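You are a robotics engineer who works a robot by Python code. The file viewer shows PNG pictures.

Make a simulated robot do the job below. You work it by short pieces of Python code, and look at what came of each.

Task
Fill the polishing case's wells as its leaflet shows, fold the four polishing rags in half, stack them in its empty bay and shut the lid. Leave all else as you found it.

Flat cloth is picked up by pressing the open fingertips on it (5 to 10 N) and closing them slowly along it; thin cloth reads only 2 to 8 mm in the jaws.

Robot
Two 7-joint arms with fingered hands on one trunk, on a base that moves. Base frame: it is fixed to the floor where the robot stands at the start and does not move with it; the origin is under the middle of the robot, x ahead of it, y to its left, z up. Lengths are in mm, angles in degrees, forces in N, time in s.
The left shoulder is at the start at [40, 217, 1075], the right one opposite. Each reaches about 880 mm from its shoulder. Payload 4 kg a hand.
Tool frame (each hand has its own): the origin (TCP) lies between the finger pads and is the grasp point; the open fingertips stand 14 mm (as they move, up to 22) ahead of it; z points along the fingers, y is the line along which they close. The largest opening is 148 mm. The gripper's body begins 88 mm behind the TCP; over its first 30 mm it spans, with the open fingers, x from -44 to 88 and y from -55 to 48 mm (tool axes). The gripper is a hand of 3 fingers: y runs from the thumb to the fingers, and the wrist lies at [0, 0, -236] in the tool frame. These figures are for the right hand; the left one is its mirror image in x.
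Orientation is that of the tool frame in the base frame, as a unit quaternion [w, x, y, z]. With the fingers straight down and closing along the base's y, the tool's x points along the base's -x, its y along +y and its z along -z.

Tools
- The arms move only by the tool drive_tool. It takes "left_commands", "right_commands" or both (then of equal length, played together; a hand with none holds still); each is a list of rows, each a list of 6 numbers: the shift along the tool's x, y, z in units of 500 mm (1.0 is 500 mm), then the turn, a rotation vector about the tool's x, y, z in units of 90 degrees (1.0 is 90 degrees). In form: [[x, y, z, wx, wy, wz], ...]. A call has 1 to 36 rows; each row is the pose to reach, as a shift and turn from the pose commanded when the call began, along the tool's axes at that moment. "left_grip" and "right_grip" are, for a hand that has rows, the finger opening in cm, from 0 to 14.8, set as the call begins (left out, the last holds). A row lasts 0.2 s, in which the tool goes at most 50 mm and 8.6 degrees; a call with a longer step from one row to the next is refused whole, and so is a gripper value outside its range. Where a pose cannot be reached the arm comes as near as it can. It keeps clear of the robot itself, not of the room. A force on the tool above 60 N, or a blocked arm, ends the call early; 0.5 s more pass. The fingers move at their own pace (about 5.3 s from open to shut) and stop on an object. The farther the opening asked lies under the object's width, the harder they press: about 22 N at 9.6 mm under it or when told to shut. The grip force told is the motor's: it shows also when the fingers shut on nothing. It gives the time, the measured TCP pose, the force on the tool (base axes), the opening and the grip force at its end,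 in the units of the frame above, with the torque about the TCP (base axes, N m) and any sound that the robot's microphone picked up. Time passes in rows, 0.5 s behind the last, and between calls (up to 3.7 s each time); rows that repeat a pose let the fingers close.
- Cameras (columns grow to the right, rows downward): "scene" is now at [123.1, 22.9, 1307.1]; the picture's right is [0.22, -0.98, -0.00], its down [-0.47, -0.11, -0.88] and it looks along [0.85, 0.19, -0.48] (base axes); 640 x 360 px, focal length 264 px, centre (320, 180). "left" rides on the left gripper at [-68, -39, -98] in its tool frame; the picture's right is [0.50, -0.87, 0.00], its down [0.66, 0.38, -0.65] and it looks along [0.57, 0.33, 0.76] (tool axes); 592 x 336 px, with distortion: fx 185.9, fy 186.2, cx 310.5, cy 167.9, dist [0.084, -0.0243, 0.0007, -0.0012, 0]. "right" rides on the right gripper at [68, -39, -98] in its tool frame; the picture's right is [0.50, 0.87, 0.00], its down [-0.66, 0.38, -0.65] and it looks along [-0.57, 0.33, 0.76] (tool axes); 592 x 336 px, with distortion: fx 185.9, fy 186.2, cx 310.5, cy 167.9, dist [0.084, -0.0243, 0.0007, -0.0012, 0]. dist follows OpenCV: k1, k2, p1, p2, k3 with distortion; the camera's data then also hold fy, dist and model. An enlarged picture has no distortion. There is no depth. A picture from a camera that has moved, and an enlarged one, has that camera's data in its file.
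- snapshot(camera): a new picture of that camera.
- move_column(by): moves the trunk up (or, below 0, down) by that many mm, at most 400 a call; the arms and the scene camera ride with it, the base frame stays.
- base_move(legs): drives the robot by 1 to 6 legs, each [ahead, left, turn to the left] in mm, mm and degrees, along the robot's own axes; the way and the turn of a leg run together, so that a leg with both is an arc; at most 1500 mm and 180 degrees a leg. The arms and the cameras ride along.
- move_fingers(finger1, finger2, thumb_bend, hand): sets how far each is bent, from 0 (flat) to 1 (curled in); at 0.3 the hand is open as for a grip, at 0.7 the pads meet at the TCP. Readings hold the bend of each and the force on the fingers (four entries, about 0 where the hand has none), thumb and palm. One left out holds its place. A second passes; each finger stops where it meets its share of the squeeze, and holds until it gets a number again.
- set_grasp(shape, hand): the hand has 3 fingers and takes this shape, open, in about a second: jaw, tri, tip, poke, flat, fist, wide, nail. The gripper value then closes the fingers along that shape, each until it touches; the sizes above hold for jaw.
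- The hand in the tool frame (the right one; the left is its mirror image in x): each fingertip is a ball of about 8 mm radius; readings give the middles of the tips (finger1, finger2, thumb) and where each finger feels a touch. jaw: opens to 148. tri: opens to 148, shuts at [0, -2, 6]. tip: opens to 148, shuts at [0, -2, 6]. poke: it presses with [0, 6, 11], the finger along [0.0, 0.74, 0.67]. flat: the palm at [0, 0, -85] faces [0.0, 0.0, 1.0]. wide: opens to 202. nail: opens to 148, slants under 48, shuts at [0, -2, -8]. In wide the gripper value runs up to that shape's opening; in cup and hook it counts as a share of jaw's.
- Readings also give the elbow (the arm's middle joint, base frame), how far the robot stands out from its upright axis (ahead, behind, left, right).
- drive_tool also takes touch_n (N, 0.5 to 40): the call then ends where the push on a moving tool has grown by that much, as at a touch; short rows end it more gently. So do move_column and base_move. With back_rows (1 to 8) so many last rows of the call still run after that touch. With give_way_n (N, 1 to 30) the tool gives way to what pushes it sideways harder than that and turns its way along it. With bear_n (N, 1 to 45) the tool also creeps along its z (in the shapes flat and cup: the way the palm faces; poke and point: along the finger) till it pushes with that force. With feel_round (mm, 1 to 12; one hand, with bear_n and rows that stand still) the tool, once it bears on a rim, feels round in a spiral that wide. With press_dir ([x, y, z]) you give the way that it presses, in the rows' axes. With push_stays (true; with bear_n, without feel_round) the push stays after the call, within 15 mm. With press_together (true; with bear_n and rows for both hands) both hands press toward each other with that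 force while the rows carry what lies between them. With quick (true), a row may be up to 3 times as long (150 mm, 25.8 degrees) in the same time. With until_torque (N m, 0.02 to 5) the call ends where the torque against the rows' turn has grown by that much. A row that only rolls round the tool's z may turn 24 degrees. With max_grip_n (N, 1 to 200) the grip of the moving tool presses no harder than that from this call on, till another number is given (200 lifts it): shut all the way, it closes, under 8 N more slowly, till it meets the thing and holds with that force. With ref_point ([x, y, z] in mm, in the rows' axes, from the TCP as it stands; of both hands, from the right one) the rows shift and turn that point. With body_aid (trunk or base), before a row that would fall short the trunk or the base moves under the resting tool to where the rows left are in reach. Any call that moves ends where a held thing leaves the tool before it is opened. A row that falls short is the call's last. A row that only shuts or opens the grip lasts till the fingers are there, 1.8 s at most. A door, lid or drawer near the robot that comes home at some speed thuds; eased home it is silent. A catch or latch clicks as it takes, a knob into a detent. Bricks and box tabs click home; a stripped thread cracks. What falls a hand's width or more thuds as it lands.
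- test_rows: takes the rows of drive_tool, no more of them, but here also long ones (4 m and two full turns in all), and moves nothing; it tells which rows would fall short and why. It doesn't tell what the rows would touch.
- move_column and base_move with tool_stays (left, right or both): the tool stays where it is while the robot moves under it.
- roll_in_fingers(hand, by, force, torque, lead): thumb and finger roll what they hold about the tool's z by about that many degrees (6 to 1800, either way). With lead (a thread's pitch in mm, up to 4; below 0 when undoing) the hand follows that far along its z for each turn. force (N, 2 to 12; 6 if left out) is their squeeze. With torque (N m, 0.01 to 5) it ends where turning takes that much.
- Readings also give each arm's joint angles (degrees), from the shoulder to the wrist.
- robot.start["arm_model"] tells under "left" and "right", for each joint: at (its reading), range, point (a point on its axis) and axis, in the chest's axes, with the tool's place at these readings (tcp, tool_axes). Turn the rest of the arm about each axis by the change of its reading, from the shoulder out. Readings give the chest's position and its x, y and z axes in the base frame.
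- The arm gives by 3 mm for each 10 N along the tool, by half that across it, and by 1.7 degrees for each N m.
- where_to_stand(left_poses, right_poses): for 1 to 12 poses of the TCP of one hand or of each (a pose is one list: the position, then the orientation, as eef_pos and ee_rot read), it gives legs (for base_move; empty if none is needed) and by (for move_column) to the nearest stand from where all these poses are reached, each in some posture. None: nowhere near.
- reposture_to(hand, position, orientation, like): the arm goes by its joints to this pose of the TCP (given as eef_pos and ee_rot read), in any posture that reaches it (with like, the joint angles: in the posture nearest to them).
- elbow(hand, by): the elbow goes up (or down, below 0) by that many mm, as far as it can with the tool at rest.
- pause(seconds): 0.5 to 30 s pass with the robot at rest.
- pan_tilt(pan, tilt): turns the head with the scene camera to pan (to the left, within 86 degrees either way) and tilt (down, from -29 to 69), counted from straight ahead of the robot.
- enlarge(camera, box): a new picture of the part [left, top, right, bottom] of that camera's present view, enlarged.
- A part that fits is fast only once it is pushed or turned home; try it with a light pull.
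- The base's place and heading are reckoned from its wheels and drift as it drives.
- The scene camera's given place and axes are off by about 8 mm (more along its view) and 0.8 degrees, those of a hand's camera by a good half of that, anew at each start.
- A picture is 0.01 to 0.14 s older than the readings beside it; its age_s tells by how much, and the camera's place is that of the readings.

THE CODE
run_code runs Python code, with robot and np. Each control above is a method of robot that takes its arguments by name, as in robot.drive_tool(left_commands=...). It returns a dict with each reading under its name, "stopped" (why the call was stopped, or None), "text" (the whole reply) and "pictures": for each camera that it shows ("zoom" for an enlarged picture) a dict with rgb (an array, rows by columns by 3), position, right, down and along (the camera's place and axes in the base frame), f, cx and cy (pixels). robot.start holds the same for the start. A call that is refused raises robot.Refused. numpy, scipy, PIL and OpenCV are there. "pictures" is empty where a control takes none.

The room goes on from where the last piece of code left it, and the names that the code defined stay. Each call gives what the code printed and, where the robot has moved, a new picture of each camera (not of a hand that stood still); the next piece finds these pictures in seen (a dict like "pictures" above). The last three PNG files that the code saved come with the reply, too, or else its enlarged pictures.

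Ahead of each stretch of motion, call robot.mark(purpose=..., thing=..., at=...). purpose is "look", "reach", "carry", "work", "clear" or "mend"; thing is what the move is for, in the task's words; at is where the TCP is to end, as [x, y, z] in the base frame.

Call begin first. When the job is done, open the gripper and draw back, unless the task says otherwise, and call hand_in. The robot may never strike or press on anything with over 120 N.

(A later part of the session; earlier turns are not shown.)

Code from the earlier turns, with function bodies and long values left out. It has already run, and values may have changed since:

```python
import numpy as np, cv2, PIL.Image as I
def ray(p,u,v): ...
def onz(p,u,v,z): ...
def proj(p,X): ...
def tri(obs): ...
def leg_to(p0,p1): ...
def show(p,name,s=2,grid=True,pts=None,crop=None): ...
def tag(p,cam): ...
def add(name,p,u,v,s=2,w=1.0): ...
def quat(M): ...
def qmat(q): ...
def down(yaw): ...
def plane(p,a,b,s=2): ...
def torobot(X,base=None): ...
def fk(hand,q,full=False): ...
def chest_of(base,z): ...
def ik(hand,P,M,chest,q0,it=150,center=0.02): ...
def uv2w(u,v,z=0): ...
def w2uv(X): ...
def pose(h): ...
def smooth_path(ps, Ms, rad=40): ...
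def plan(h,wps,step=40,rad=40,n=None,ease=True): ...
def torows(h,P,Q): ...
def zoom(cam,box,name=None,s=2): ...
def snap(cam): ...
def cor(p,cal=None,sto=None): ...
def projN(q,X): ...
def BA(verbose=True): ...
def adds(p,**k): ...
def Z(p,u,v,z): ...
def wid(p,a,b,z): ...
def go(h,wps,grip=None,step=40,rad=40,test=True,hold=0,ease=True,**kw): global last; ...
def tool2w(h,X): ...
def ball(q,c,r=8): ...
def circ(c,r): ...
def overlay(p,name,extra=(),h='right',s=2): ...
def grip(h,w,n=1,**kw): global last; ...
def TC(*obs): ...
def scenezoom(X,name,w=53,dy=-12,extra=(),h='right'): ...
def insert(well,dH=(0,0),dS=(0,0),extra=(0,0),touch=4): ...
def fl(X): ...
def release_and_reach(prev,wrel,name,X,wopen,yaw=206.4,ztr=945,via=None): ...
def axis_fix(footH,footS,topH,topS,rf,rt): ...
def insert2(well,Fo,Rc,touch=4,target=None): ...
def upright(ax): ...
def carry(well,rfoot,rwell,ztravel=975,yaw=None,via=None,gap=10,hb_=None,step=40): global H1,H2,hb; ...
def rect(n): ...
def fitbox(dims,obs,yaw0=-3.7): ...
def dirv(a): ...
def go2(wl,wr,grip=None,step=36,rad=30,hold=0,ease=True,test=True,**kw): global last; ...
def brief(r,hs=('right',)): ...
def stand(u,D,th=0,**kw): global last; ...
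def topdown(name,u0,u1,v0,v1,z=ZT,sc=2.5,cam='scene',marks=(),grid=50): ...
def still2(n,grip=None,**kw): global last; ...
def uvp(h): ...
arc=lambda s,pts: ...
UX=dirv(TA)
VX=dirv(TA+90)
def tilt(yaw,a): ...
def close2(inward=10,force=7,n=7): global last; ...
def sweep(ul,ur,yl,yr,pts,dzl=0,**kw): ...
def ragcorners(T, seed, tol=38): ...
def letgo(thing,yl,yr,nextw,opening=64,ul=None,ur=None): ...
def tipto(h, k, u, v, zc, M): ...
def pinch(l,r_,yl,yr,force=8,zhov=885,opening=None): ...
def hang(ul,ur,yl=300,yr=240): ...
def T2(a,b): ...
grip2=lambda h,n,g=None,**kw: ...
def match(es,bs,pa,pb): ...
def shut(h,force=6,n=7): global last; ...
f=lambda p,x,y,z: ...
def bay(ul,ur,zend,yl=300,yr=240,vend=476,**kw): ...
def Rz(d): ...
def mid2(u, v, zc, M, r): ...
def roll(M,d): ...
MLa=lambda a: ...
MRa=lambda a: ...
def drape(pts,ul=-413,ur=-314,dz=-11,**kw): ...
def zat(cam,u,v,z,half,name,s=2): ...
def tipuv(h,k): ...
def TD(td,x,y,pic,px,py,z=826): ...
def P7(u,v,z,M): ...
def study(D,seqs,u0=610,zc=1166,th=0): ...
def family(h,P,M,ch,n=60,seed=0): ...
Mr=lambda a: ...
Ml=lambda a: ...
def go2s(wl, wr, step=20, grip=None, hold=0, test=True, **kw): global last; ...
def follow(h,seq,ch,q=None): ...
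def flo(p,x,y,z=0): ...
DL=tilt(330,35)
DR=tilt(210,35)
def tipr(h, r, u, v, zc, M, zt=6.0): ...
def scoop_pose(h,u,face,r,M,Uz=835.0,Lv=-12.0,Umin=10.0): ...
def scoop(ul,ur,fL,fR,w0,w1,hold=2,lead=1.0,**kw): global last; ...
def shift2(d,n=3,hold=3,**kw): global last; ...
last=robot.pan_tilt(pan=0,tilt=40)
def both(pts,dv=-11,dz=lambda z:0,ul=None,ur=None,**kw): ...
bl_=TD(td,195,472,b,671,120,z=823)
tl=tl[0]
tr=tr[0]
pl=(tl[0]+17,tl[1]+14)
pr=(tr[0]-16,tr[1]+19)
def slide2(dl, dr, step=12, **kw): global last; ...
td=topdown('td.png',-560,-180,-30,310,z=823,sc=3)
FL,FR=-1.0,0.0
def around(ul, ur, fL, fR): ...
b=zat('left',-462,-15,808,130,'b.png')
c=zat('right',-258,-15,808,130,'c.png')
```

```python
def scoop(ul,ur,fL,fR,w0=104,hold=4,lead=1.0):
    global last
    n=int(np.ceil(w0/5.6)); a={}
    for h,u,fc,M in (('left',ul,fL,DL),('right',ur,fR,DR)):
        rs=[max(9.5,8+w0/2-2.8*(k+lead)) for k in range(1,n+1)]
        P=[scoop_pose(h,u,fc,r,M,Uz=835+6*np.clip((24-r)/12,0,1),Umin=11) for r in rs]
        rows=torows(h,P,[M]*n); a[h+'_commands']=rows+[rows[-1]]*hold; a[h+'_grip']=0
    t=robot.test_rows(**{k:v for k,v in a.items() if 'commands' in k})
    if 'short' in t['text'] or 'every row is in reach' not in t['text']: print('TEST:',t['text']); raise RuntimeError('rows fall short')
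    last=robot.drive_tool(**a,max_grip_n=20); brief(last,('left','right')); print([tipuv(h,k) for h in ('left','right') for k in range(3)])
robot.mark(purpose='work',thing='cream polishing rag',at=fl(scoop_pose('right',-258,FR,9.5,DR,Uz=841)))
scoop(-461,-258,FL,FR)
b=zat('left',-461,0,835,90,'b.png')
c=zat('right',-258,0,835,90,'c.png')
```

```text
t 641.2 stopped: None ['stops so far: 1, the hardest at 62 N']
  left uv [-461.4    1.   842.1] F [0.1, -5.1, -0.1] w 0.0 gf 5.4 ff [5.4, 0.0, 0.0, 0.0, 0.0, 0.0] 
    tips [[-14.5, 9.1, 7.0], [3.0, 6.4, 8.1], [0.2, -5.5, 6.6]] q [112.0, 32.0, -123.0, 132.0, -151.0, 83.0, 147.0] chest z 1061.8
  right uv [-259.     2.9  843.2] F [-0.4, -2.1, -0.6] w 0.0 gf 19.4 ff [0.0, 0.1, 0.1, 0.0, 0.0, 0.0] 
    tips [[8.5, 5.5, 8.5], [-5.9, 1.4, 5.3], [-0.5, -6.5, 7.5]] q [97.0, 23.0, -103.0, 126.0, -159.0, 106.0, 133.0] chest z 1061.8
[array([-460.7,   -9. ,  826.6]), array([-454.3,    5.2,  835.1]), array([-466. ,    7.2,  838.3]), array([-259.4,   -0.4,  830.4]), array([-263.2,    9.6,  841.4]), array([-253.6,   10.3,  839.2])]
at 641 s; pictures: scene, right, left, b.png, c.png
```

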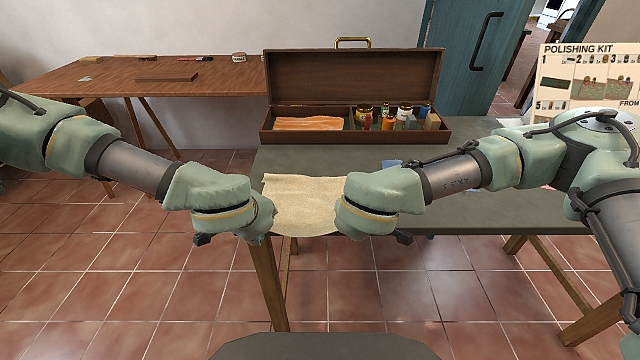

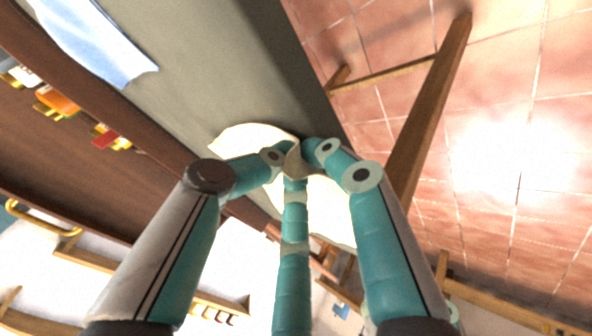

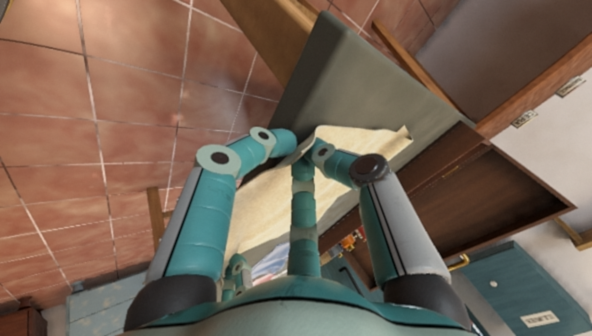

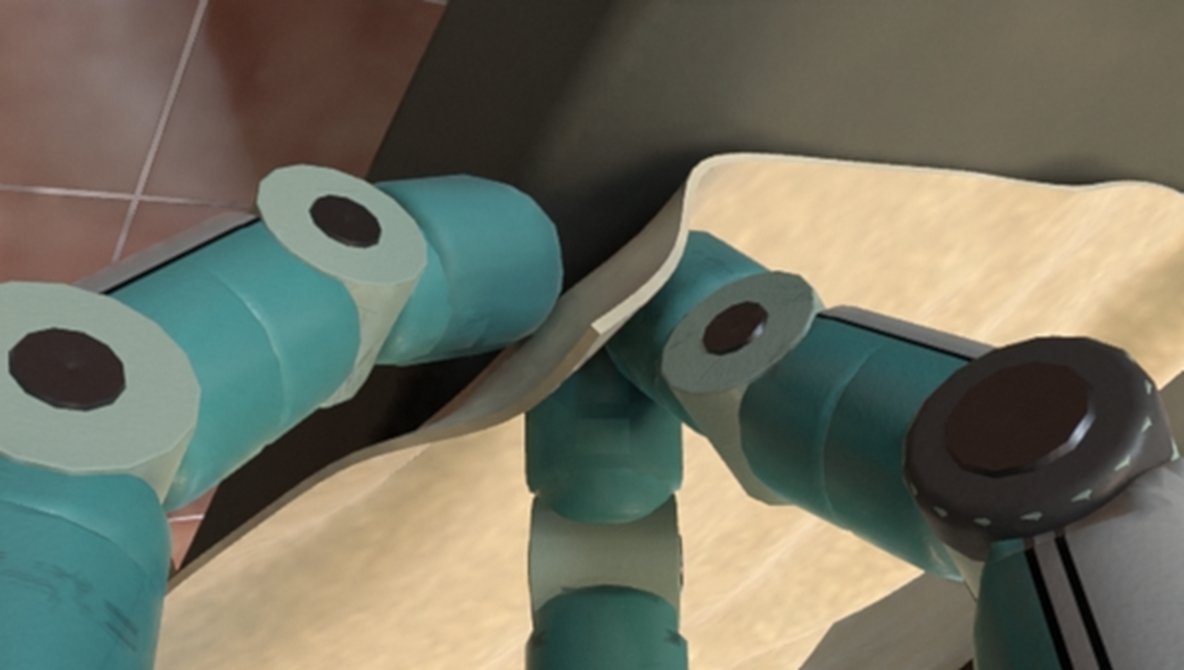

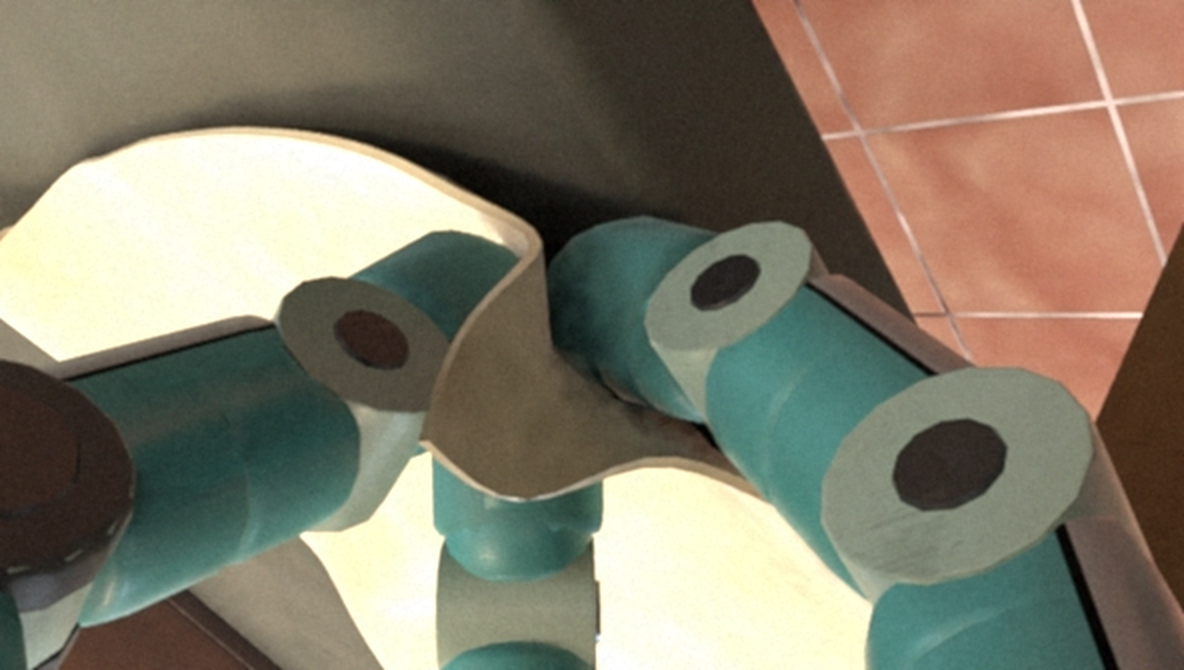

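```python
shift2((0,-4,5),n=3,hold=3,left_grip=0)
b=zat('left',-461,0,840,90,'b.png')
```

```text
t 642.6 stopped: None ['stops so far: 1, the hardest at 62 N']
  left uv [-460.9   -1.   848. ] F [0.4, 0.7, -0.7] w 0.0 gf 9.2 ff [0.0, 0.0, 0.0, 0.0, 0.0, 0.0] 
    tips [[-13.3, 7.0, 6.2], [3.0, 5.3, 8.7], [0.2, -5.5, 6.6]] q [112.0, 32.0, -123.0, 133.0, -151.0, 84.0, 147.0] chest z 1061.8
  right uv [-258.6   -0.7  847.9] F [-0.6, -1.4, -1.8] w 0.0 gf 19.9 ff [0.0, 0.0, 0.0, 0.1, 0.1, 0.0] 
    tips [[8.5, 5.5, 8.5], [-5.9, 1.4, 5.3], [-0.5, -6.5, 7.5]] q [97.0, 23.0, -103.0, 127.0, -159.0, 107.0, 134.0] chest z 1061.8
[array([-461.5,   -9.8,  834.3]), array([-454.8,    3.9,  840.9]), array([-465.6,    5.1,  844.3]), array([-259. ,   -4.1,  835.1]), array([-262.7,    5.9,  846.1]), array([-253.2,    6.6,  843.9])]
at 643 s; pictures: scene, right, left, b.png
```

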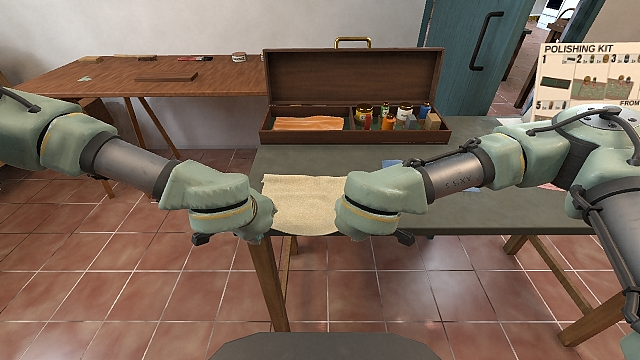

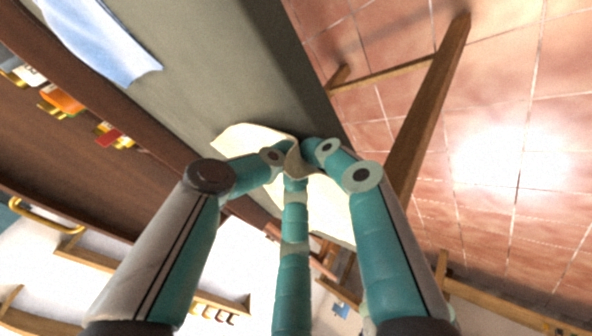

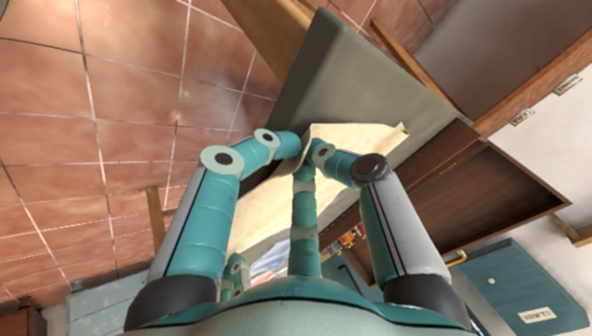

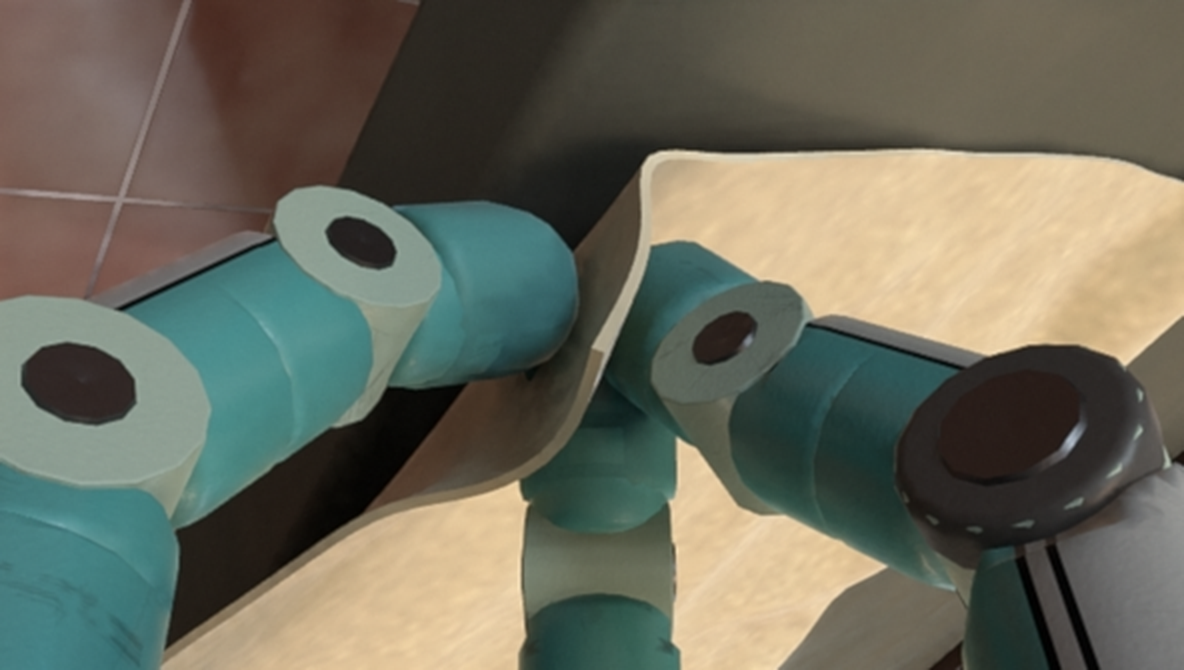

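```python
robot.mark(purpose='carry',thing='cream polishing rag',at=fl(uv2w(-274,315,1120)))
def lift(ul,ur,v=80,z=1120):
    l,r_=uvp('left'),uvp('right')
    mid=lambda p,u,s:p[0]+(u-p[0])*s
    return go2s([(uv2w(l[0]+1,20,890),tilt(330,33)),(uv2w(mid(l,ul,.4),v-12,1000),tilt(330,28)),(uv2w(ul,v,z),tilt(328,25))],[(uv2w(r_[0]-1,20,890),tilt(210,33)),(uv2w(mid(r_,ur,.4),v-12,1000),tilt(210,28)),(uv2w(ur,v,z),tilt(208,25))],step=28)
lift(-482,-284)
stand(-298,266,th=2.0); brief(last,('left','right'))
a=zat('scene',-373,360,950,120,'a.png')
b=zat('left',-440,400,850,220,'b.png')
c=zat('right',-290,400,850,220,'c.png')
```

```text
t 645.6 stopped: None ['stops so far: 1, the hardest at 62 N']
  left uv [-481.3   79.6 1120. ] F [0.4, 0.1, -1.0] w 0.0 gf 8.6 ff [0.1, 0.0, 0.1, 0.1, 0.0, 0.0] 
    tips [[-13.3, 7.0, 6.2], [3.0, 5.3, 8.7], [0.1, -5.8, 6.2]] q [137.0, 28.0, -114.0, 87.0, -98.0, 94.0, 83.0] chest z 1060.5
  right uv [-284.2   79.7 1120.3] F [-0.7, -1.2, -1.7] w 0.0 gf 20.8 ff [0.0, 0.0, 0.1, 0.0, 0.0, 0.1] 
    tips [[8.5, 5.5, 8.5], [-5.9, 1.4, 5.3], [-0.5, -6.5, 7.5]] q [123.0, 14.0, -90.0, 78.0, -121.0, 114.0, 89.0] chest z 1060.5
base None [-295.9 -265. ] heading off 1.6
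t 648.8 stopped: None ['stops so far: 1, the hardest at 62 N']
  left uv [-472.7  300.2 1120.4] F [-0.1, 0.3, -0.6] w 0.0 gf 9.5 ff [0.1, 0.1, 0.0, 0.0, 0.1, 0.0] 
    tips [[-13.3, 7.0, 6.2], [3.0, 5.3, 8.7], [0.1, -5.8, 6.2]] q [137.0, 28.0, -114.0, 87.0, -98.0, 94.0, 83.0] chest z 1060.6
  right uv [-275.7  306.5 1120.8] F [-0.1, -1.1, -1.3] w 0.0 gf 20.1 ff [0.1, 0.0, 0.0, 0.0, 0.1, 0.0] 
    tips [[8.5, 5.5, 8.5], [-5.9, 1.4, 5.3], [-0.5, -6.5, 7.5]] q [123.0, 14.0, -90.0, 79.0, -121.0, 114.0, 89.0] chest z 1060.6
at 652 s; pictures: scene, right, left, a.png, b.png, c.png
```

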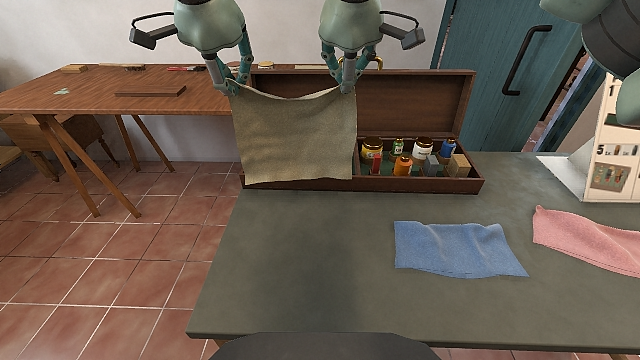

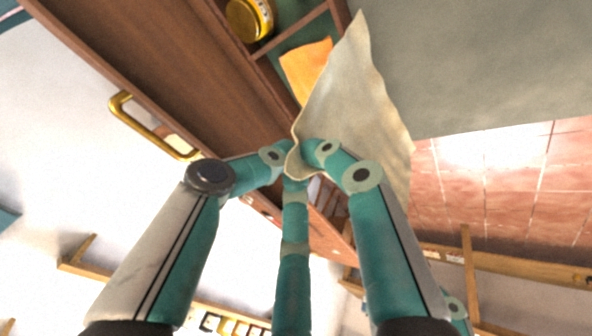

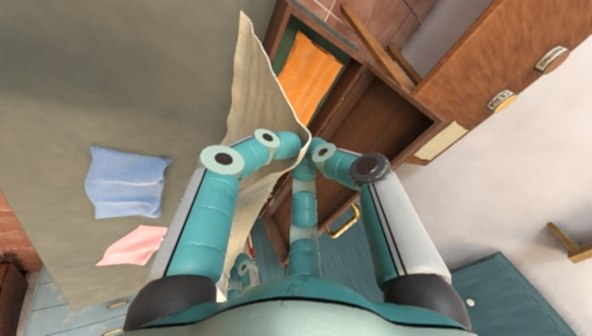

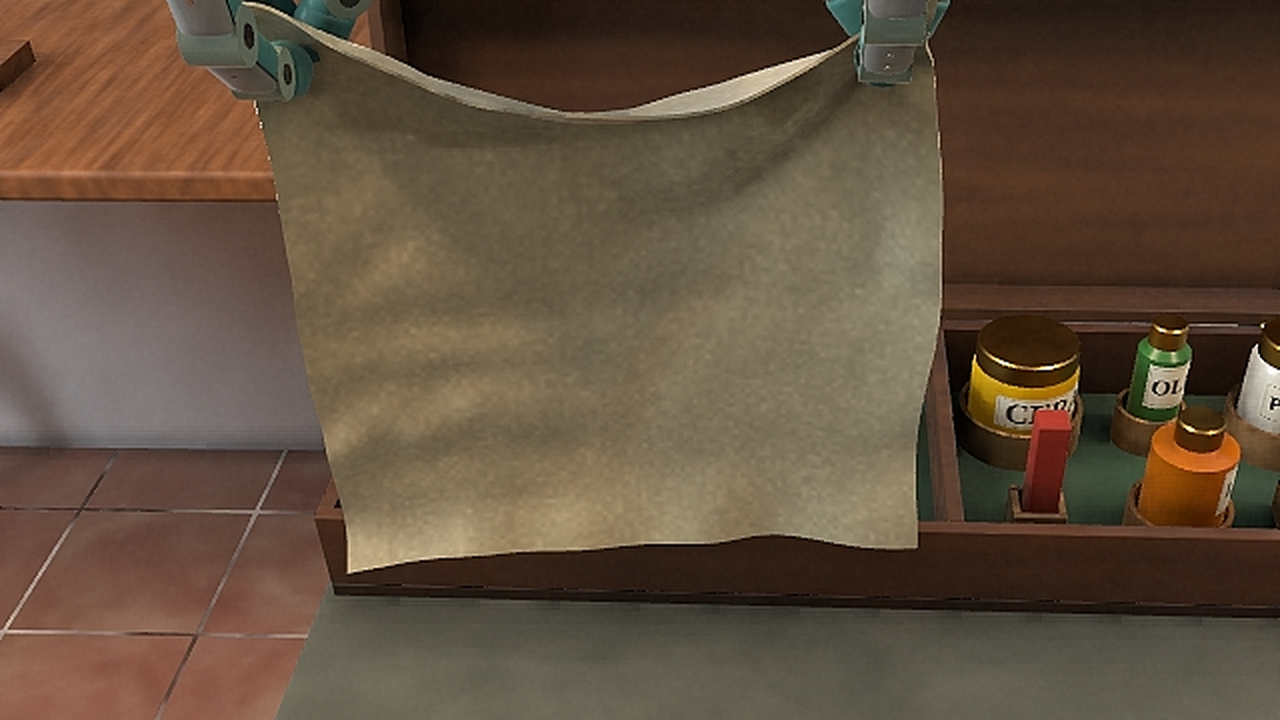

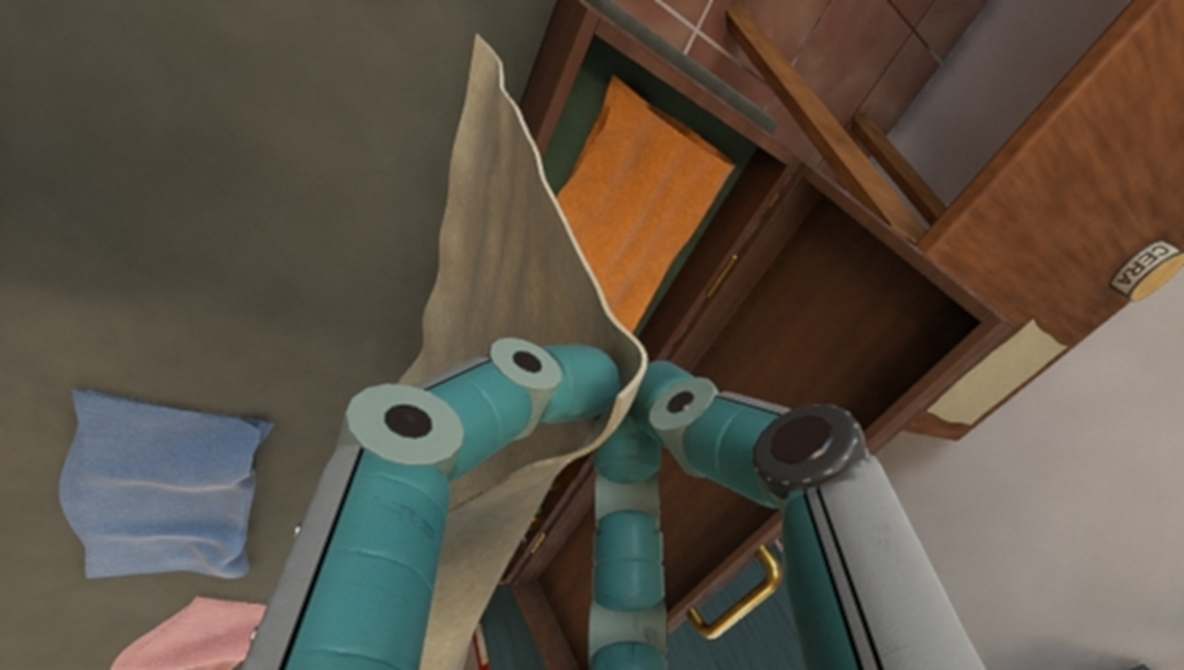

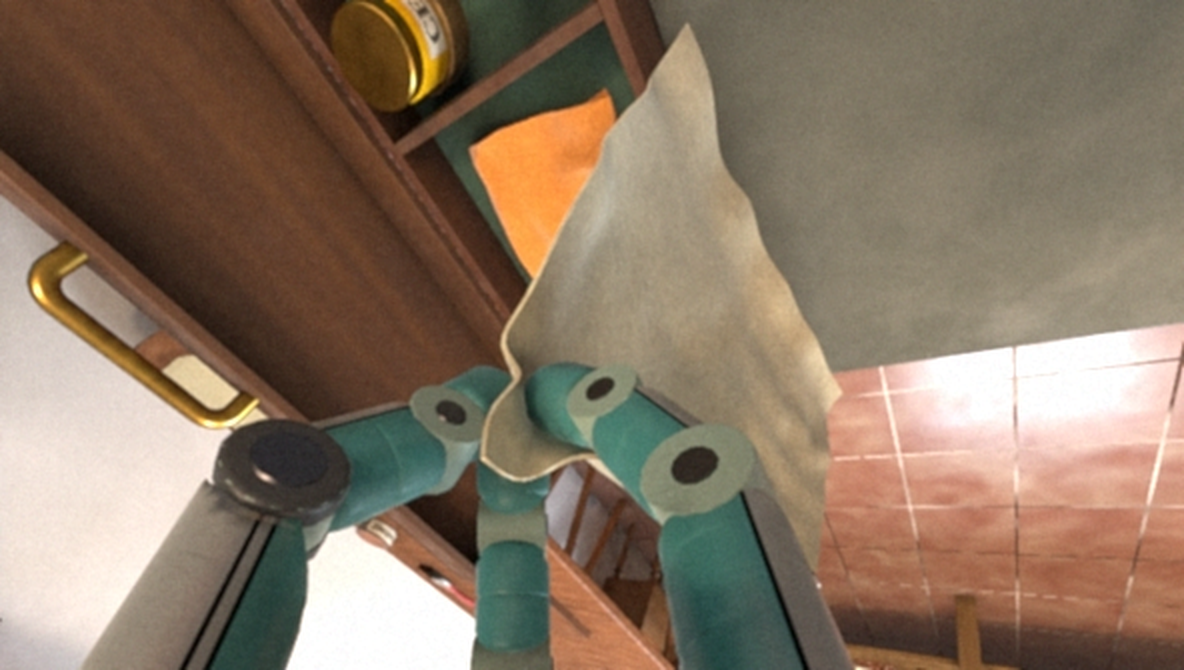

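```python
print('rag',T2((a,348,572),(b,477,35)),T2((a,917,548),(c,688,25)))
print('bay L',f(b,597,36,826.5),f(b,792,165,867),f(b,758,150,826.5),' R',f(c,404,154,867),f(c,604,25,867),f(c,435,137,826.5),f(c,640,95,867), 'scene front',f(a,946,521,867),f(a,317,518,867))
print('orange L',f(b,613,75,829),f(b,735,165,832),' R',f(c,606,90,829),f(c,470,148,832))
```

```text
rag (array([-497.3,  298. ,  880.2]), ([2.7, 2.7],)) (array([-252.1,  311.5,  887.1]), ([1.3, 1.3],))
bay L [-518.9  376.3  826.5] [-521.9  532.4  867. ] [-515.   530.5  826.5]  R [-232.6  522.6  867. ] [-236.4  356.   867. ] [-237.5  524.   826.5] [-272.9  352.2  867. ] scene front [-233.7  354.4  867. ] [-530.1  348.4  867. ]
orange L [-506.1  394.3  829. ] [-498.4  514.3  832. ]  R [-268.3  385.8  829. ] [-255.4  497.1  832. ]
at 652 s; pictures: none, as the robot has not moved
```

```python
UL,UR=-476.5,-279.0
robot.mark(purpose='work',thing='cream polishing rag',at=fl(uv2w(UR,501,956)))
both([(356,1122,25),(378,1103,25),(387,1079,25),(401,1067,25),(440,1033,27),(480,993,30),(509,962,32)],dv=-8,dz=lambda z:-6 if z<1110 else -2,step=15)
a=zat('scene',-375,430,860,75,'a.png')
b=zat('left',-460,420,840,230,'b.png')
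c=zat('right',-295,420,840,230,'c.png')
```

```text
t 657.8 stopped: None ['stops so far: 1, the hardest at 62 N']
  left uv [-475.7  509.1  961.9] F [-0.3, 0.0, -0.6] w 0.0 gf 8.9 ff [0.0, 0.0, 0.1, 0.1, 0.0, 0.0] 
    tips [[-13.3, 7.0, 6.2], [3.0, 5.3, 8.7], [-0.4, -4.9, 6.5]] q [107.0, 12.0, -112.0, 42.0, -101.0, 72.0, 68.0] chest z 1060.6
  right uv [-278.3  501.7  955.5] F [-0.3, -1.4, -1.3] w 0.0 gf 20.0 ff [0.0, 0.0, 0.0, 0.0, 0.1, 0.0] 
    tips [[8.5, 5.5, 8.5], [-5.9, 1.4, 5.3], [-0.5, -6.5, 7.5]] q [100.0, -1.0, -92.0, 36.0, -128.0, 85.0, 79.0] chest z 1060.6
at 658 s; pictures: scene, right, left, a.png, b.png, c.png
```

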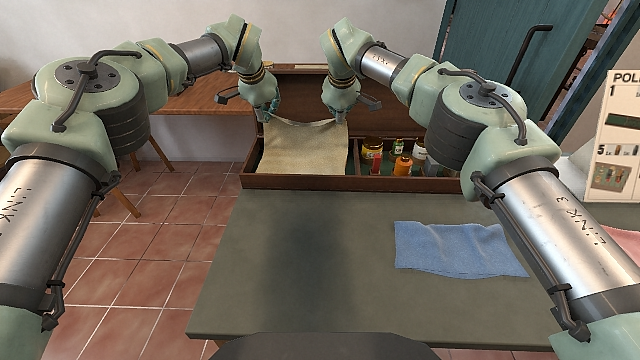

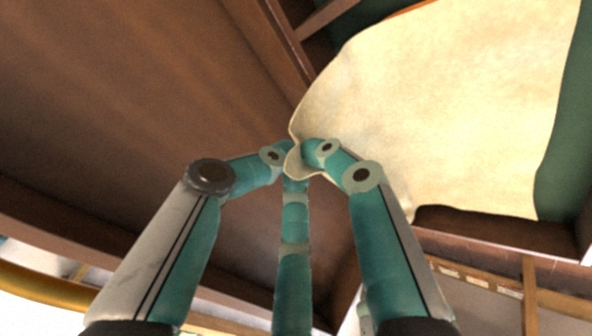

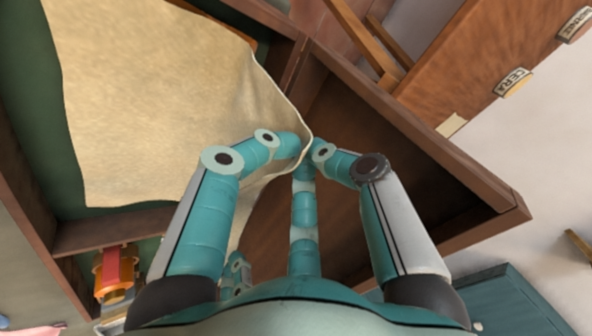

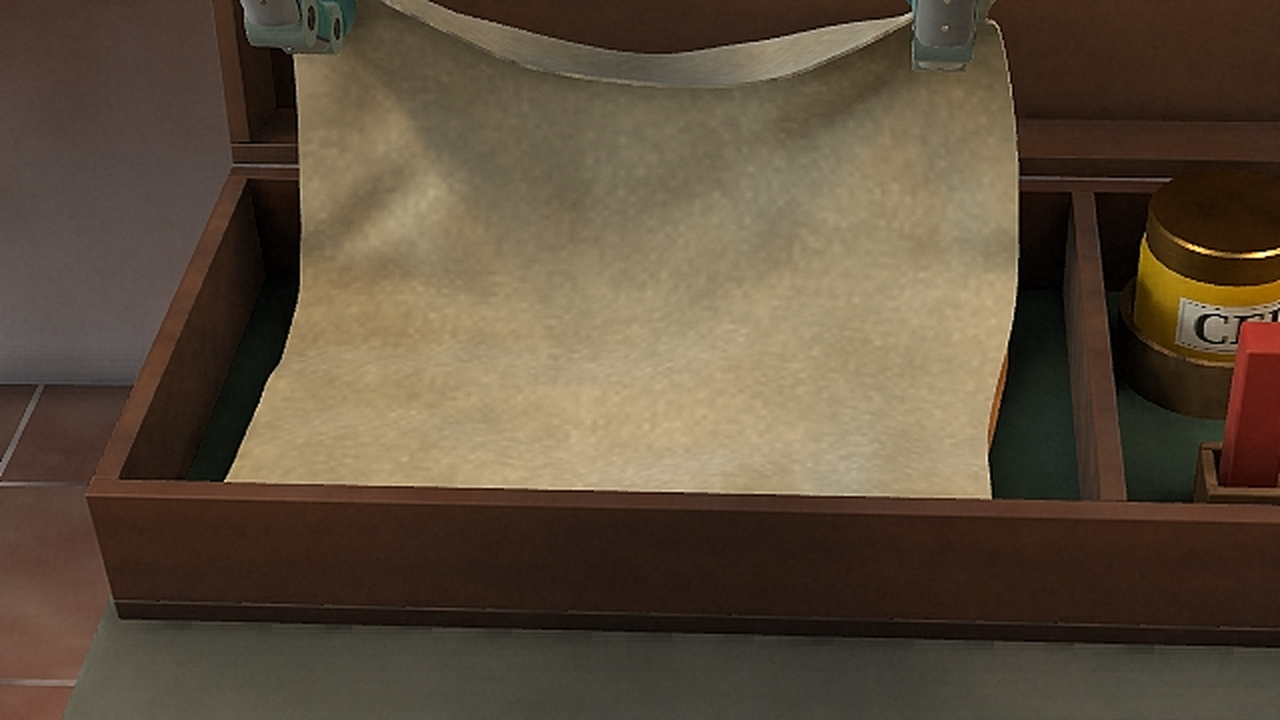

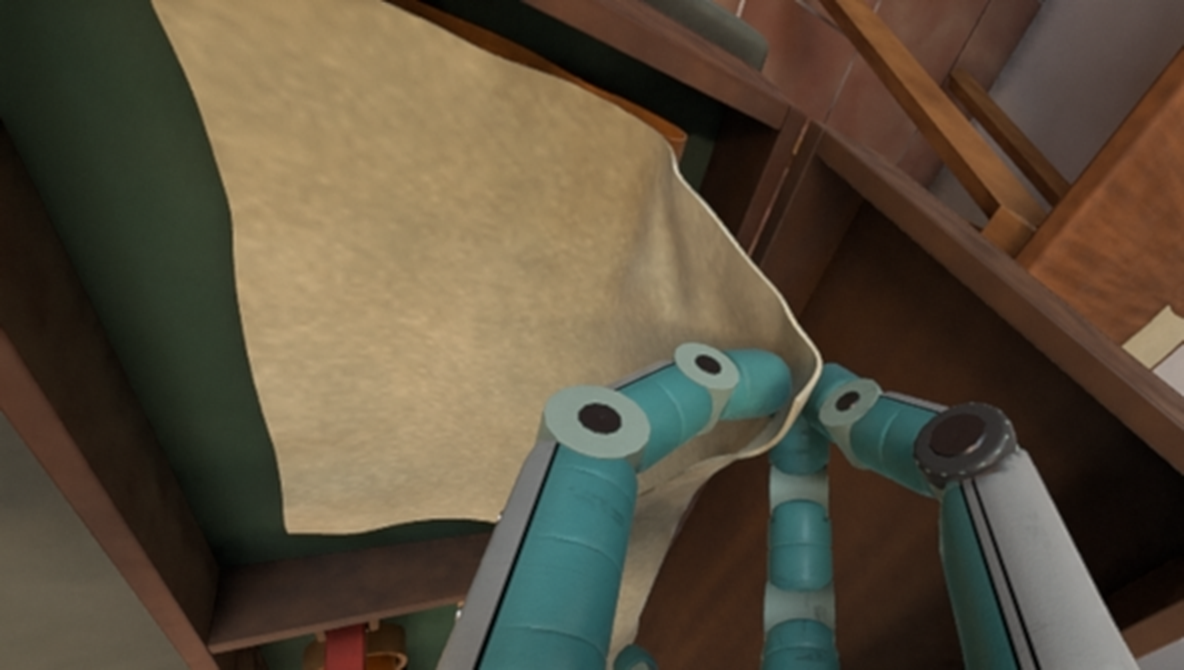

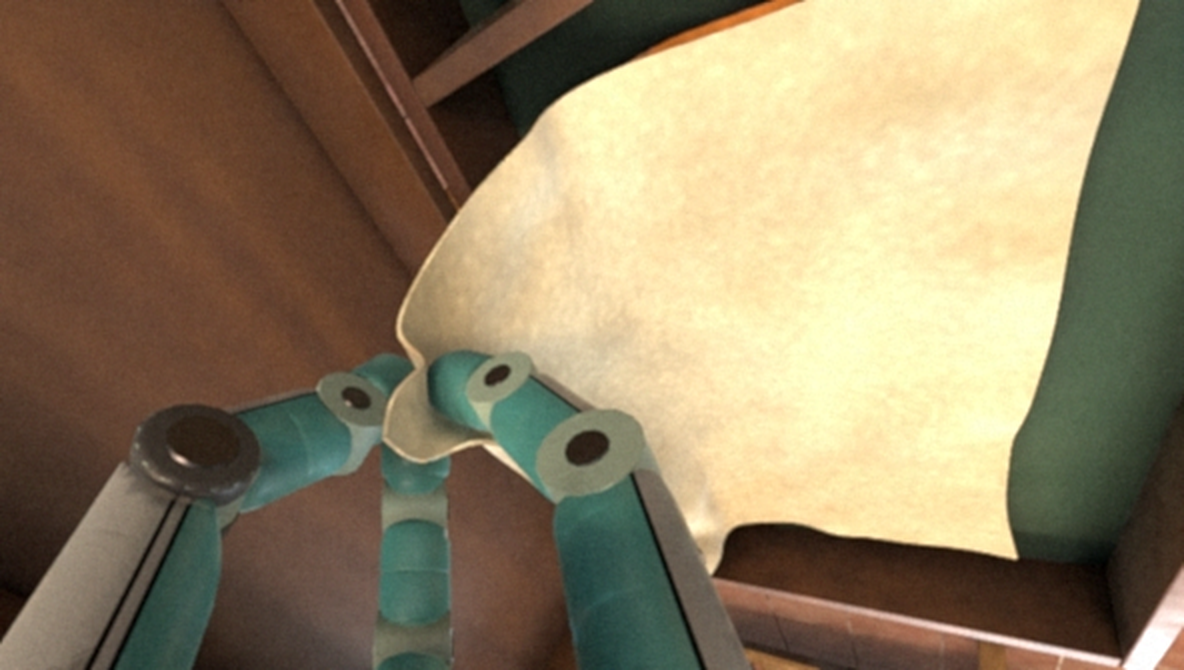

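```python
for x,y in [(287,533),(272,440),(232,220),(200,110),(152,0),(390,2),(600,92),(215,565)]: print('L',(x,y),f(b,x,y,833))
for x,y in [(1018,558),(1012,450),(1060,290),(1110,100),(1138,2),(805,2),(640,58)]: print('R',(x,y),f(c,x,y,833))
```

```text
L (287, 533) [-264.4  381.4  833. ]
L (272, 440) [-331.9  385.4  833. ]
L (232, 220) [-429.4  390.2  833. ]
L (200, 110) [-459.7  389.7  833. ]
L (152, 0) [-481.9  386.8  833. ]
L (390, 2) [-501.   427.9  833. ]
L (600, 92) [-500.8  480.2  833. ]
L (215, 565) [-244.7  356.1  833. ]
R (1018, 558) [-516.   383.3  833. ]
R (1012, 450) [-437.1  390.   833. ]
R (1060, 290) [-362.6  385.4  833. ]
R (1110, 100) [-309.4  383.1  833. ]
R (1138, 2) [-290.2  382.   833. ]
R (805, 2) [-261.9  434.7  833. ]
R (640, 58) [-255.5  474.1  833. ]
at 658 s; pictures: none, as the robot has not moved
```

```python
def foldback(ul,ur,vl,vr,zf,af=13):
    l,r_=uvp('left'),uvp('right')
    def w(p,u,v,yaw):
        fr=[(0.25,0.10,28),(0.58,0.42,22),(0.88,0.78,16),(1,1,af)]
        return [(uv2w(p[0]+(u-p[0])*s,p[1]+(v-p[1])*s,p[2]+(zf-p[2])*t),tilt(yaw,a_)) for s,t,a_ in fr]
    return go2s(w(l,ul,vl,328),w(r_,ur,vr,208),step=12)
robot.mark(purpose='work',thing='cream polishing rag',at=fl(uv2w(-283,407,859)))
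foldback(-482,-283,412,407,859)
a=zat('scene',-375,430,860,75,'a.png')
b=zat('left',-475,430,840,170,'b.png')
c=zat('right',-285,420,840,170,'c.png')
```

```text
t 662.2 stopped: None ['stops so far: 1, the hardest at 62 N']
  left uv [-482.6  412.   859.7] F [0.1, -0.2, 0.4] w 0.0 gf 8.7 ff [0.0, 0.0, 0.1, 0.0, 0.1, 0.1] 
    tips [[-13.3, 7.0, 6.2], [3.0, 5.3, 8.7], [-0.4, -5.2, 5.5]] q [104.0, 18.0, -116.0, 60.0, -98.0, 81.0, 71.0] chest z 1060.6
  right uv [-283.6  407.   859. ] F [-0.1, -0.4, -0.3] w 0.0 gf 19.8 ff [0.1, 0.0, 0.1, 0.0, 0.0, 0.0] 
    tips [[8.5, 5.5, 8.5], [-5.9, 1.4, 5.3], [-0.5, -6.5, 7.5]] q [95.0, 5.0, -95.0, 53.0, -123.0, 97.0, 83.0] chest z 1060.6
at 662 s; pictures: scene, right, left, a.png, b.png, c.png
```

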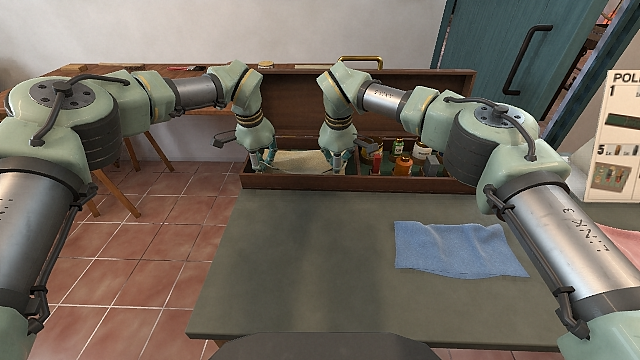

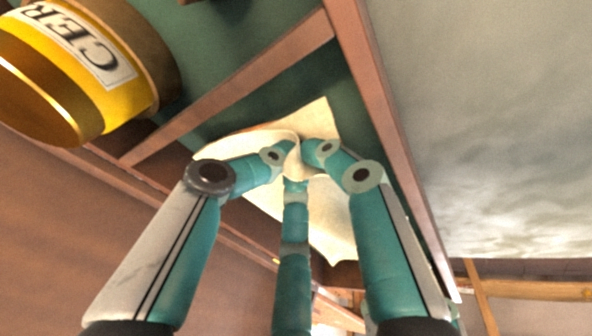

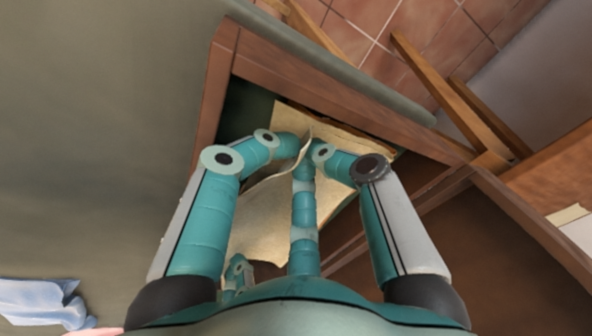

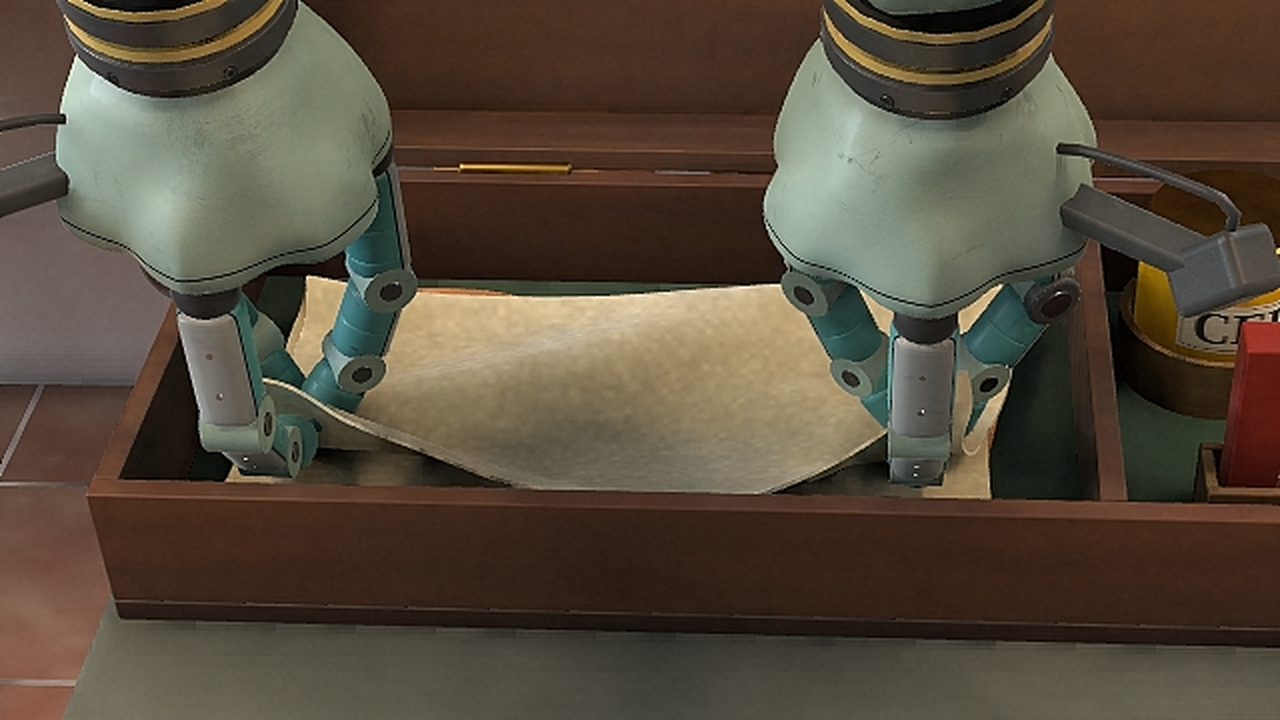

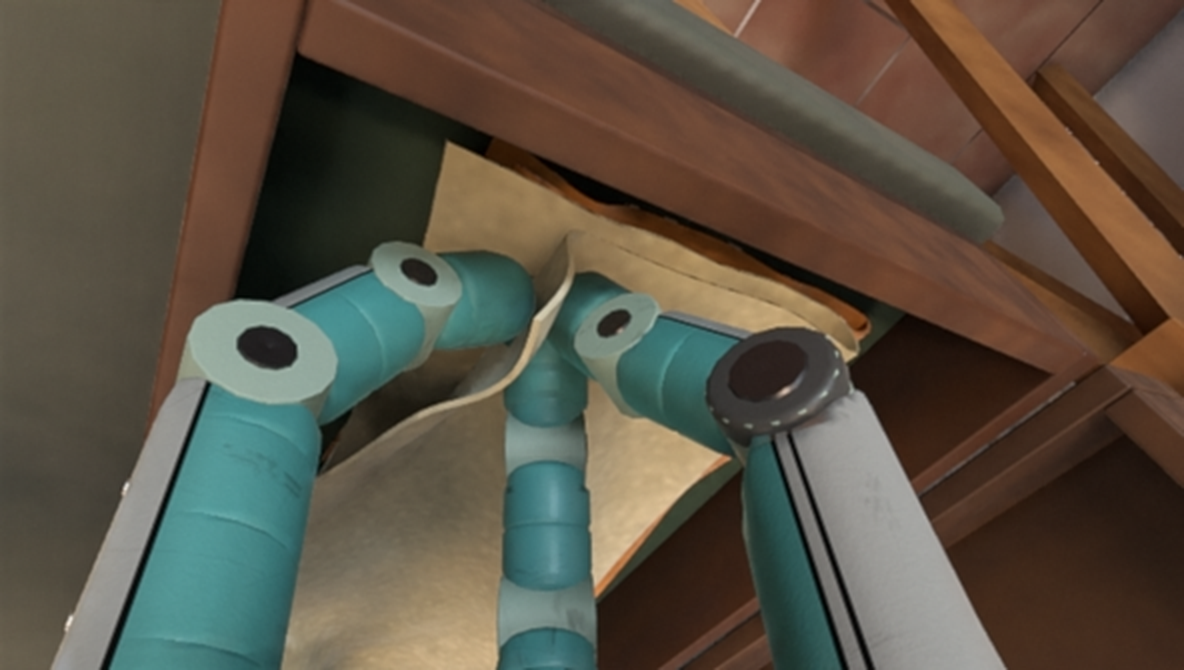

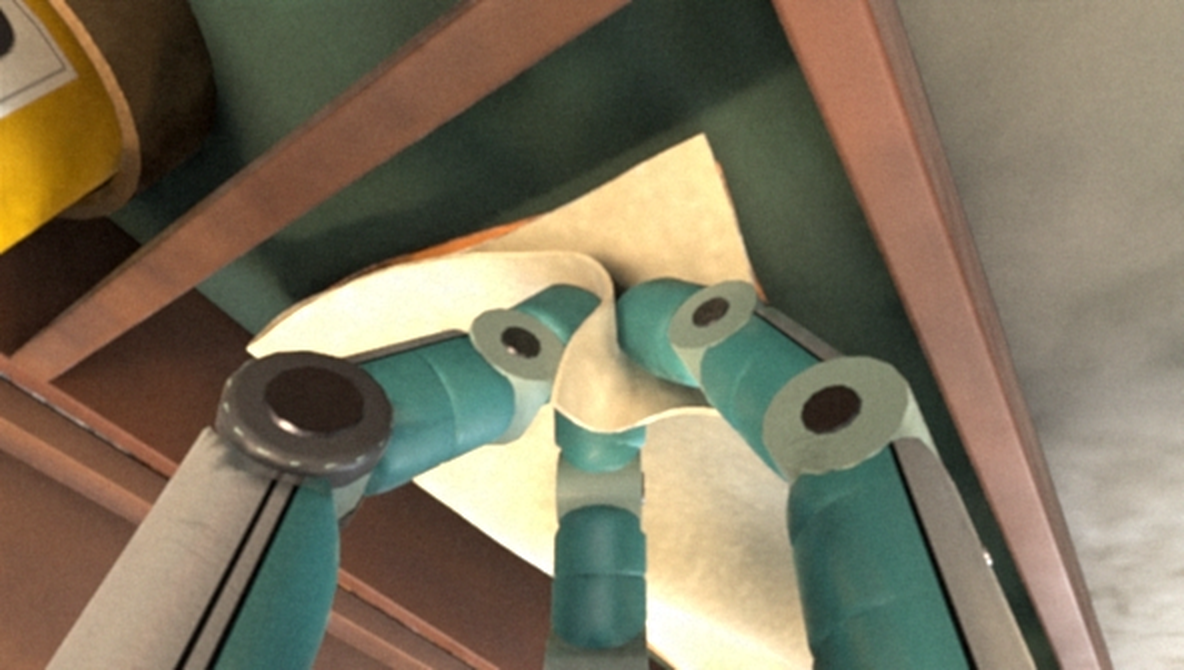

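```python
def slipout(thing):
    l,r_=uvp('left'),uvp('right')
    robot.mark(purpose='clear',thing=thing,at=fl(uv2w(r_[0],r_[1]-32,960)))
    rel=[(-2,4,10),(-12,9,5),(-21,20,5),(-26,50,8),(-32,960-l[2],12)]
    go2s([(uv2w(l[0]+2,l[1]+dv,l[2]+dz),tilt(328,a_)) for dv,dz,a_ in rel],[(uv2w(r_[0],r_[1]+dv,r_[2]+dz),tilt(208,a_)) for dv,dz,a_ in rel],step=11,grip=22)
slipout('cream polishing rag')
a=zat('scene',-375,430,850,75,'a.png')
b=zat('left',-440,440,835,220,'b.png')
c=zat('right',-310,430,835,220,'c.png')
```

```text
t 665.2 stopped: None ['stops so far: 1, the hardest at 62 N']
  left uv [-480.6  379.8  959.3] F [-0.2, -0.4, 0.2] w 22.7 gf 0.1 ff [0.0, 0.1, 0.0, 0.1, 0.0, 0.0] 
    tips [[-17.3, 10.2, 5.7], [16.1, 10.1, 5.9], [-0.8, -19.2, 5.9]] q [115.0, 20.0, -116.0, 66.0, -97.0, 91.0, 69.0] chest z 1060.6
  right uv [-283.6  374.6  959.1] F [0.1, -0.1, -1.0] w 22.6 gf 0.1 ff [0.1, 0.0, 0.0, 0.1, 0.1, 0.1] 
    tips [[17.4, 10.5, 5.7], [-16.2, 8.9, 5.8], [0.1, -19.5, 6.7]] q [106.0, 7.0, -95.0, 59.0, -119.0, 107.0, 81.0] chest z 1060.6
at 665 s; pictures: scene, right, left, a.png, b.png, c.png
```

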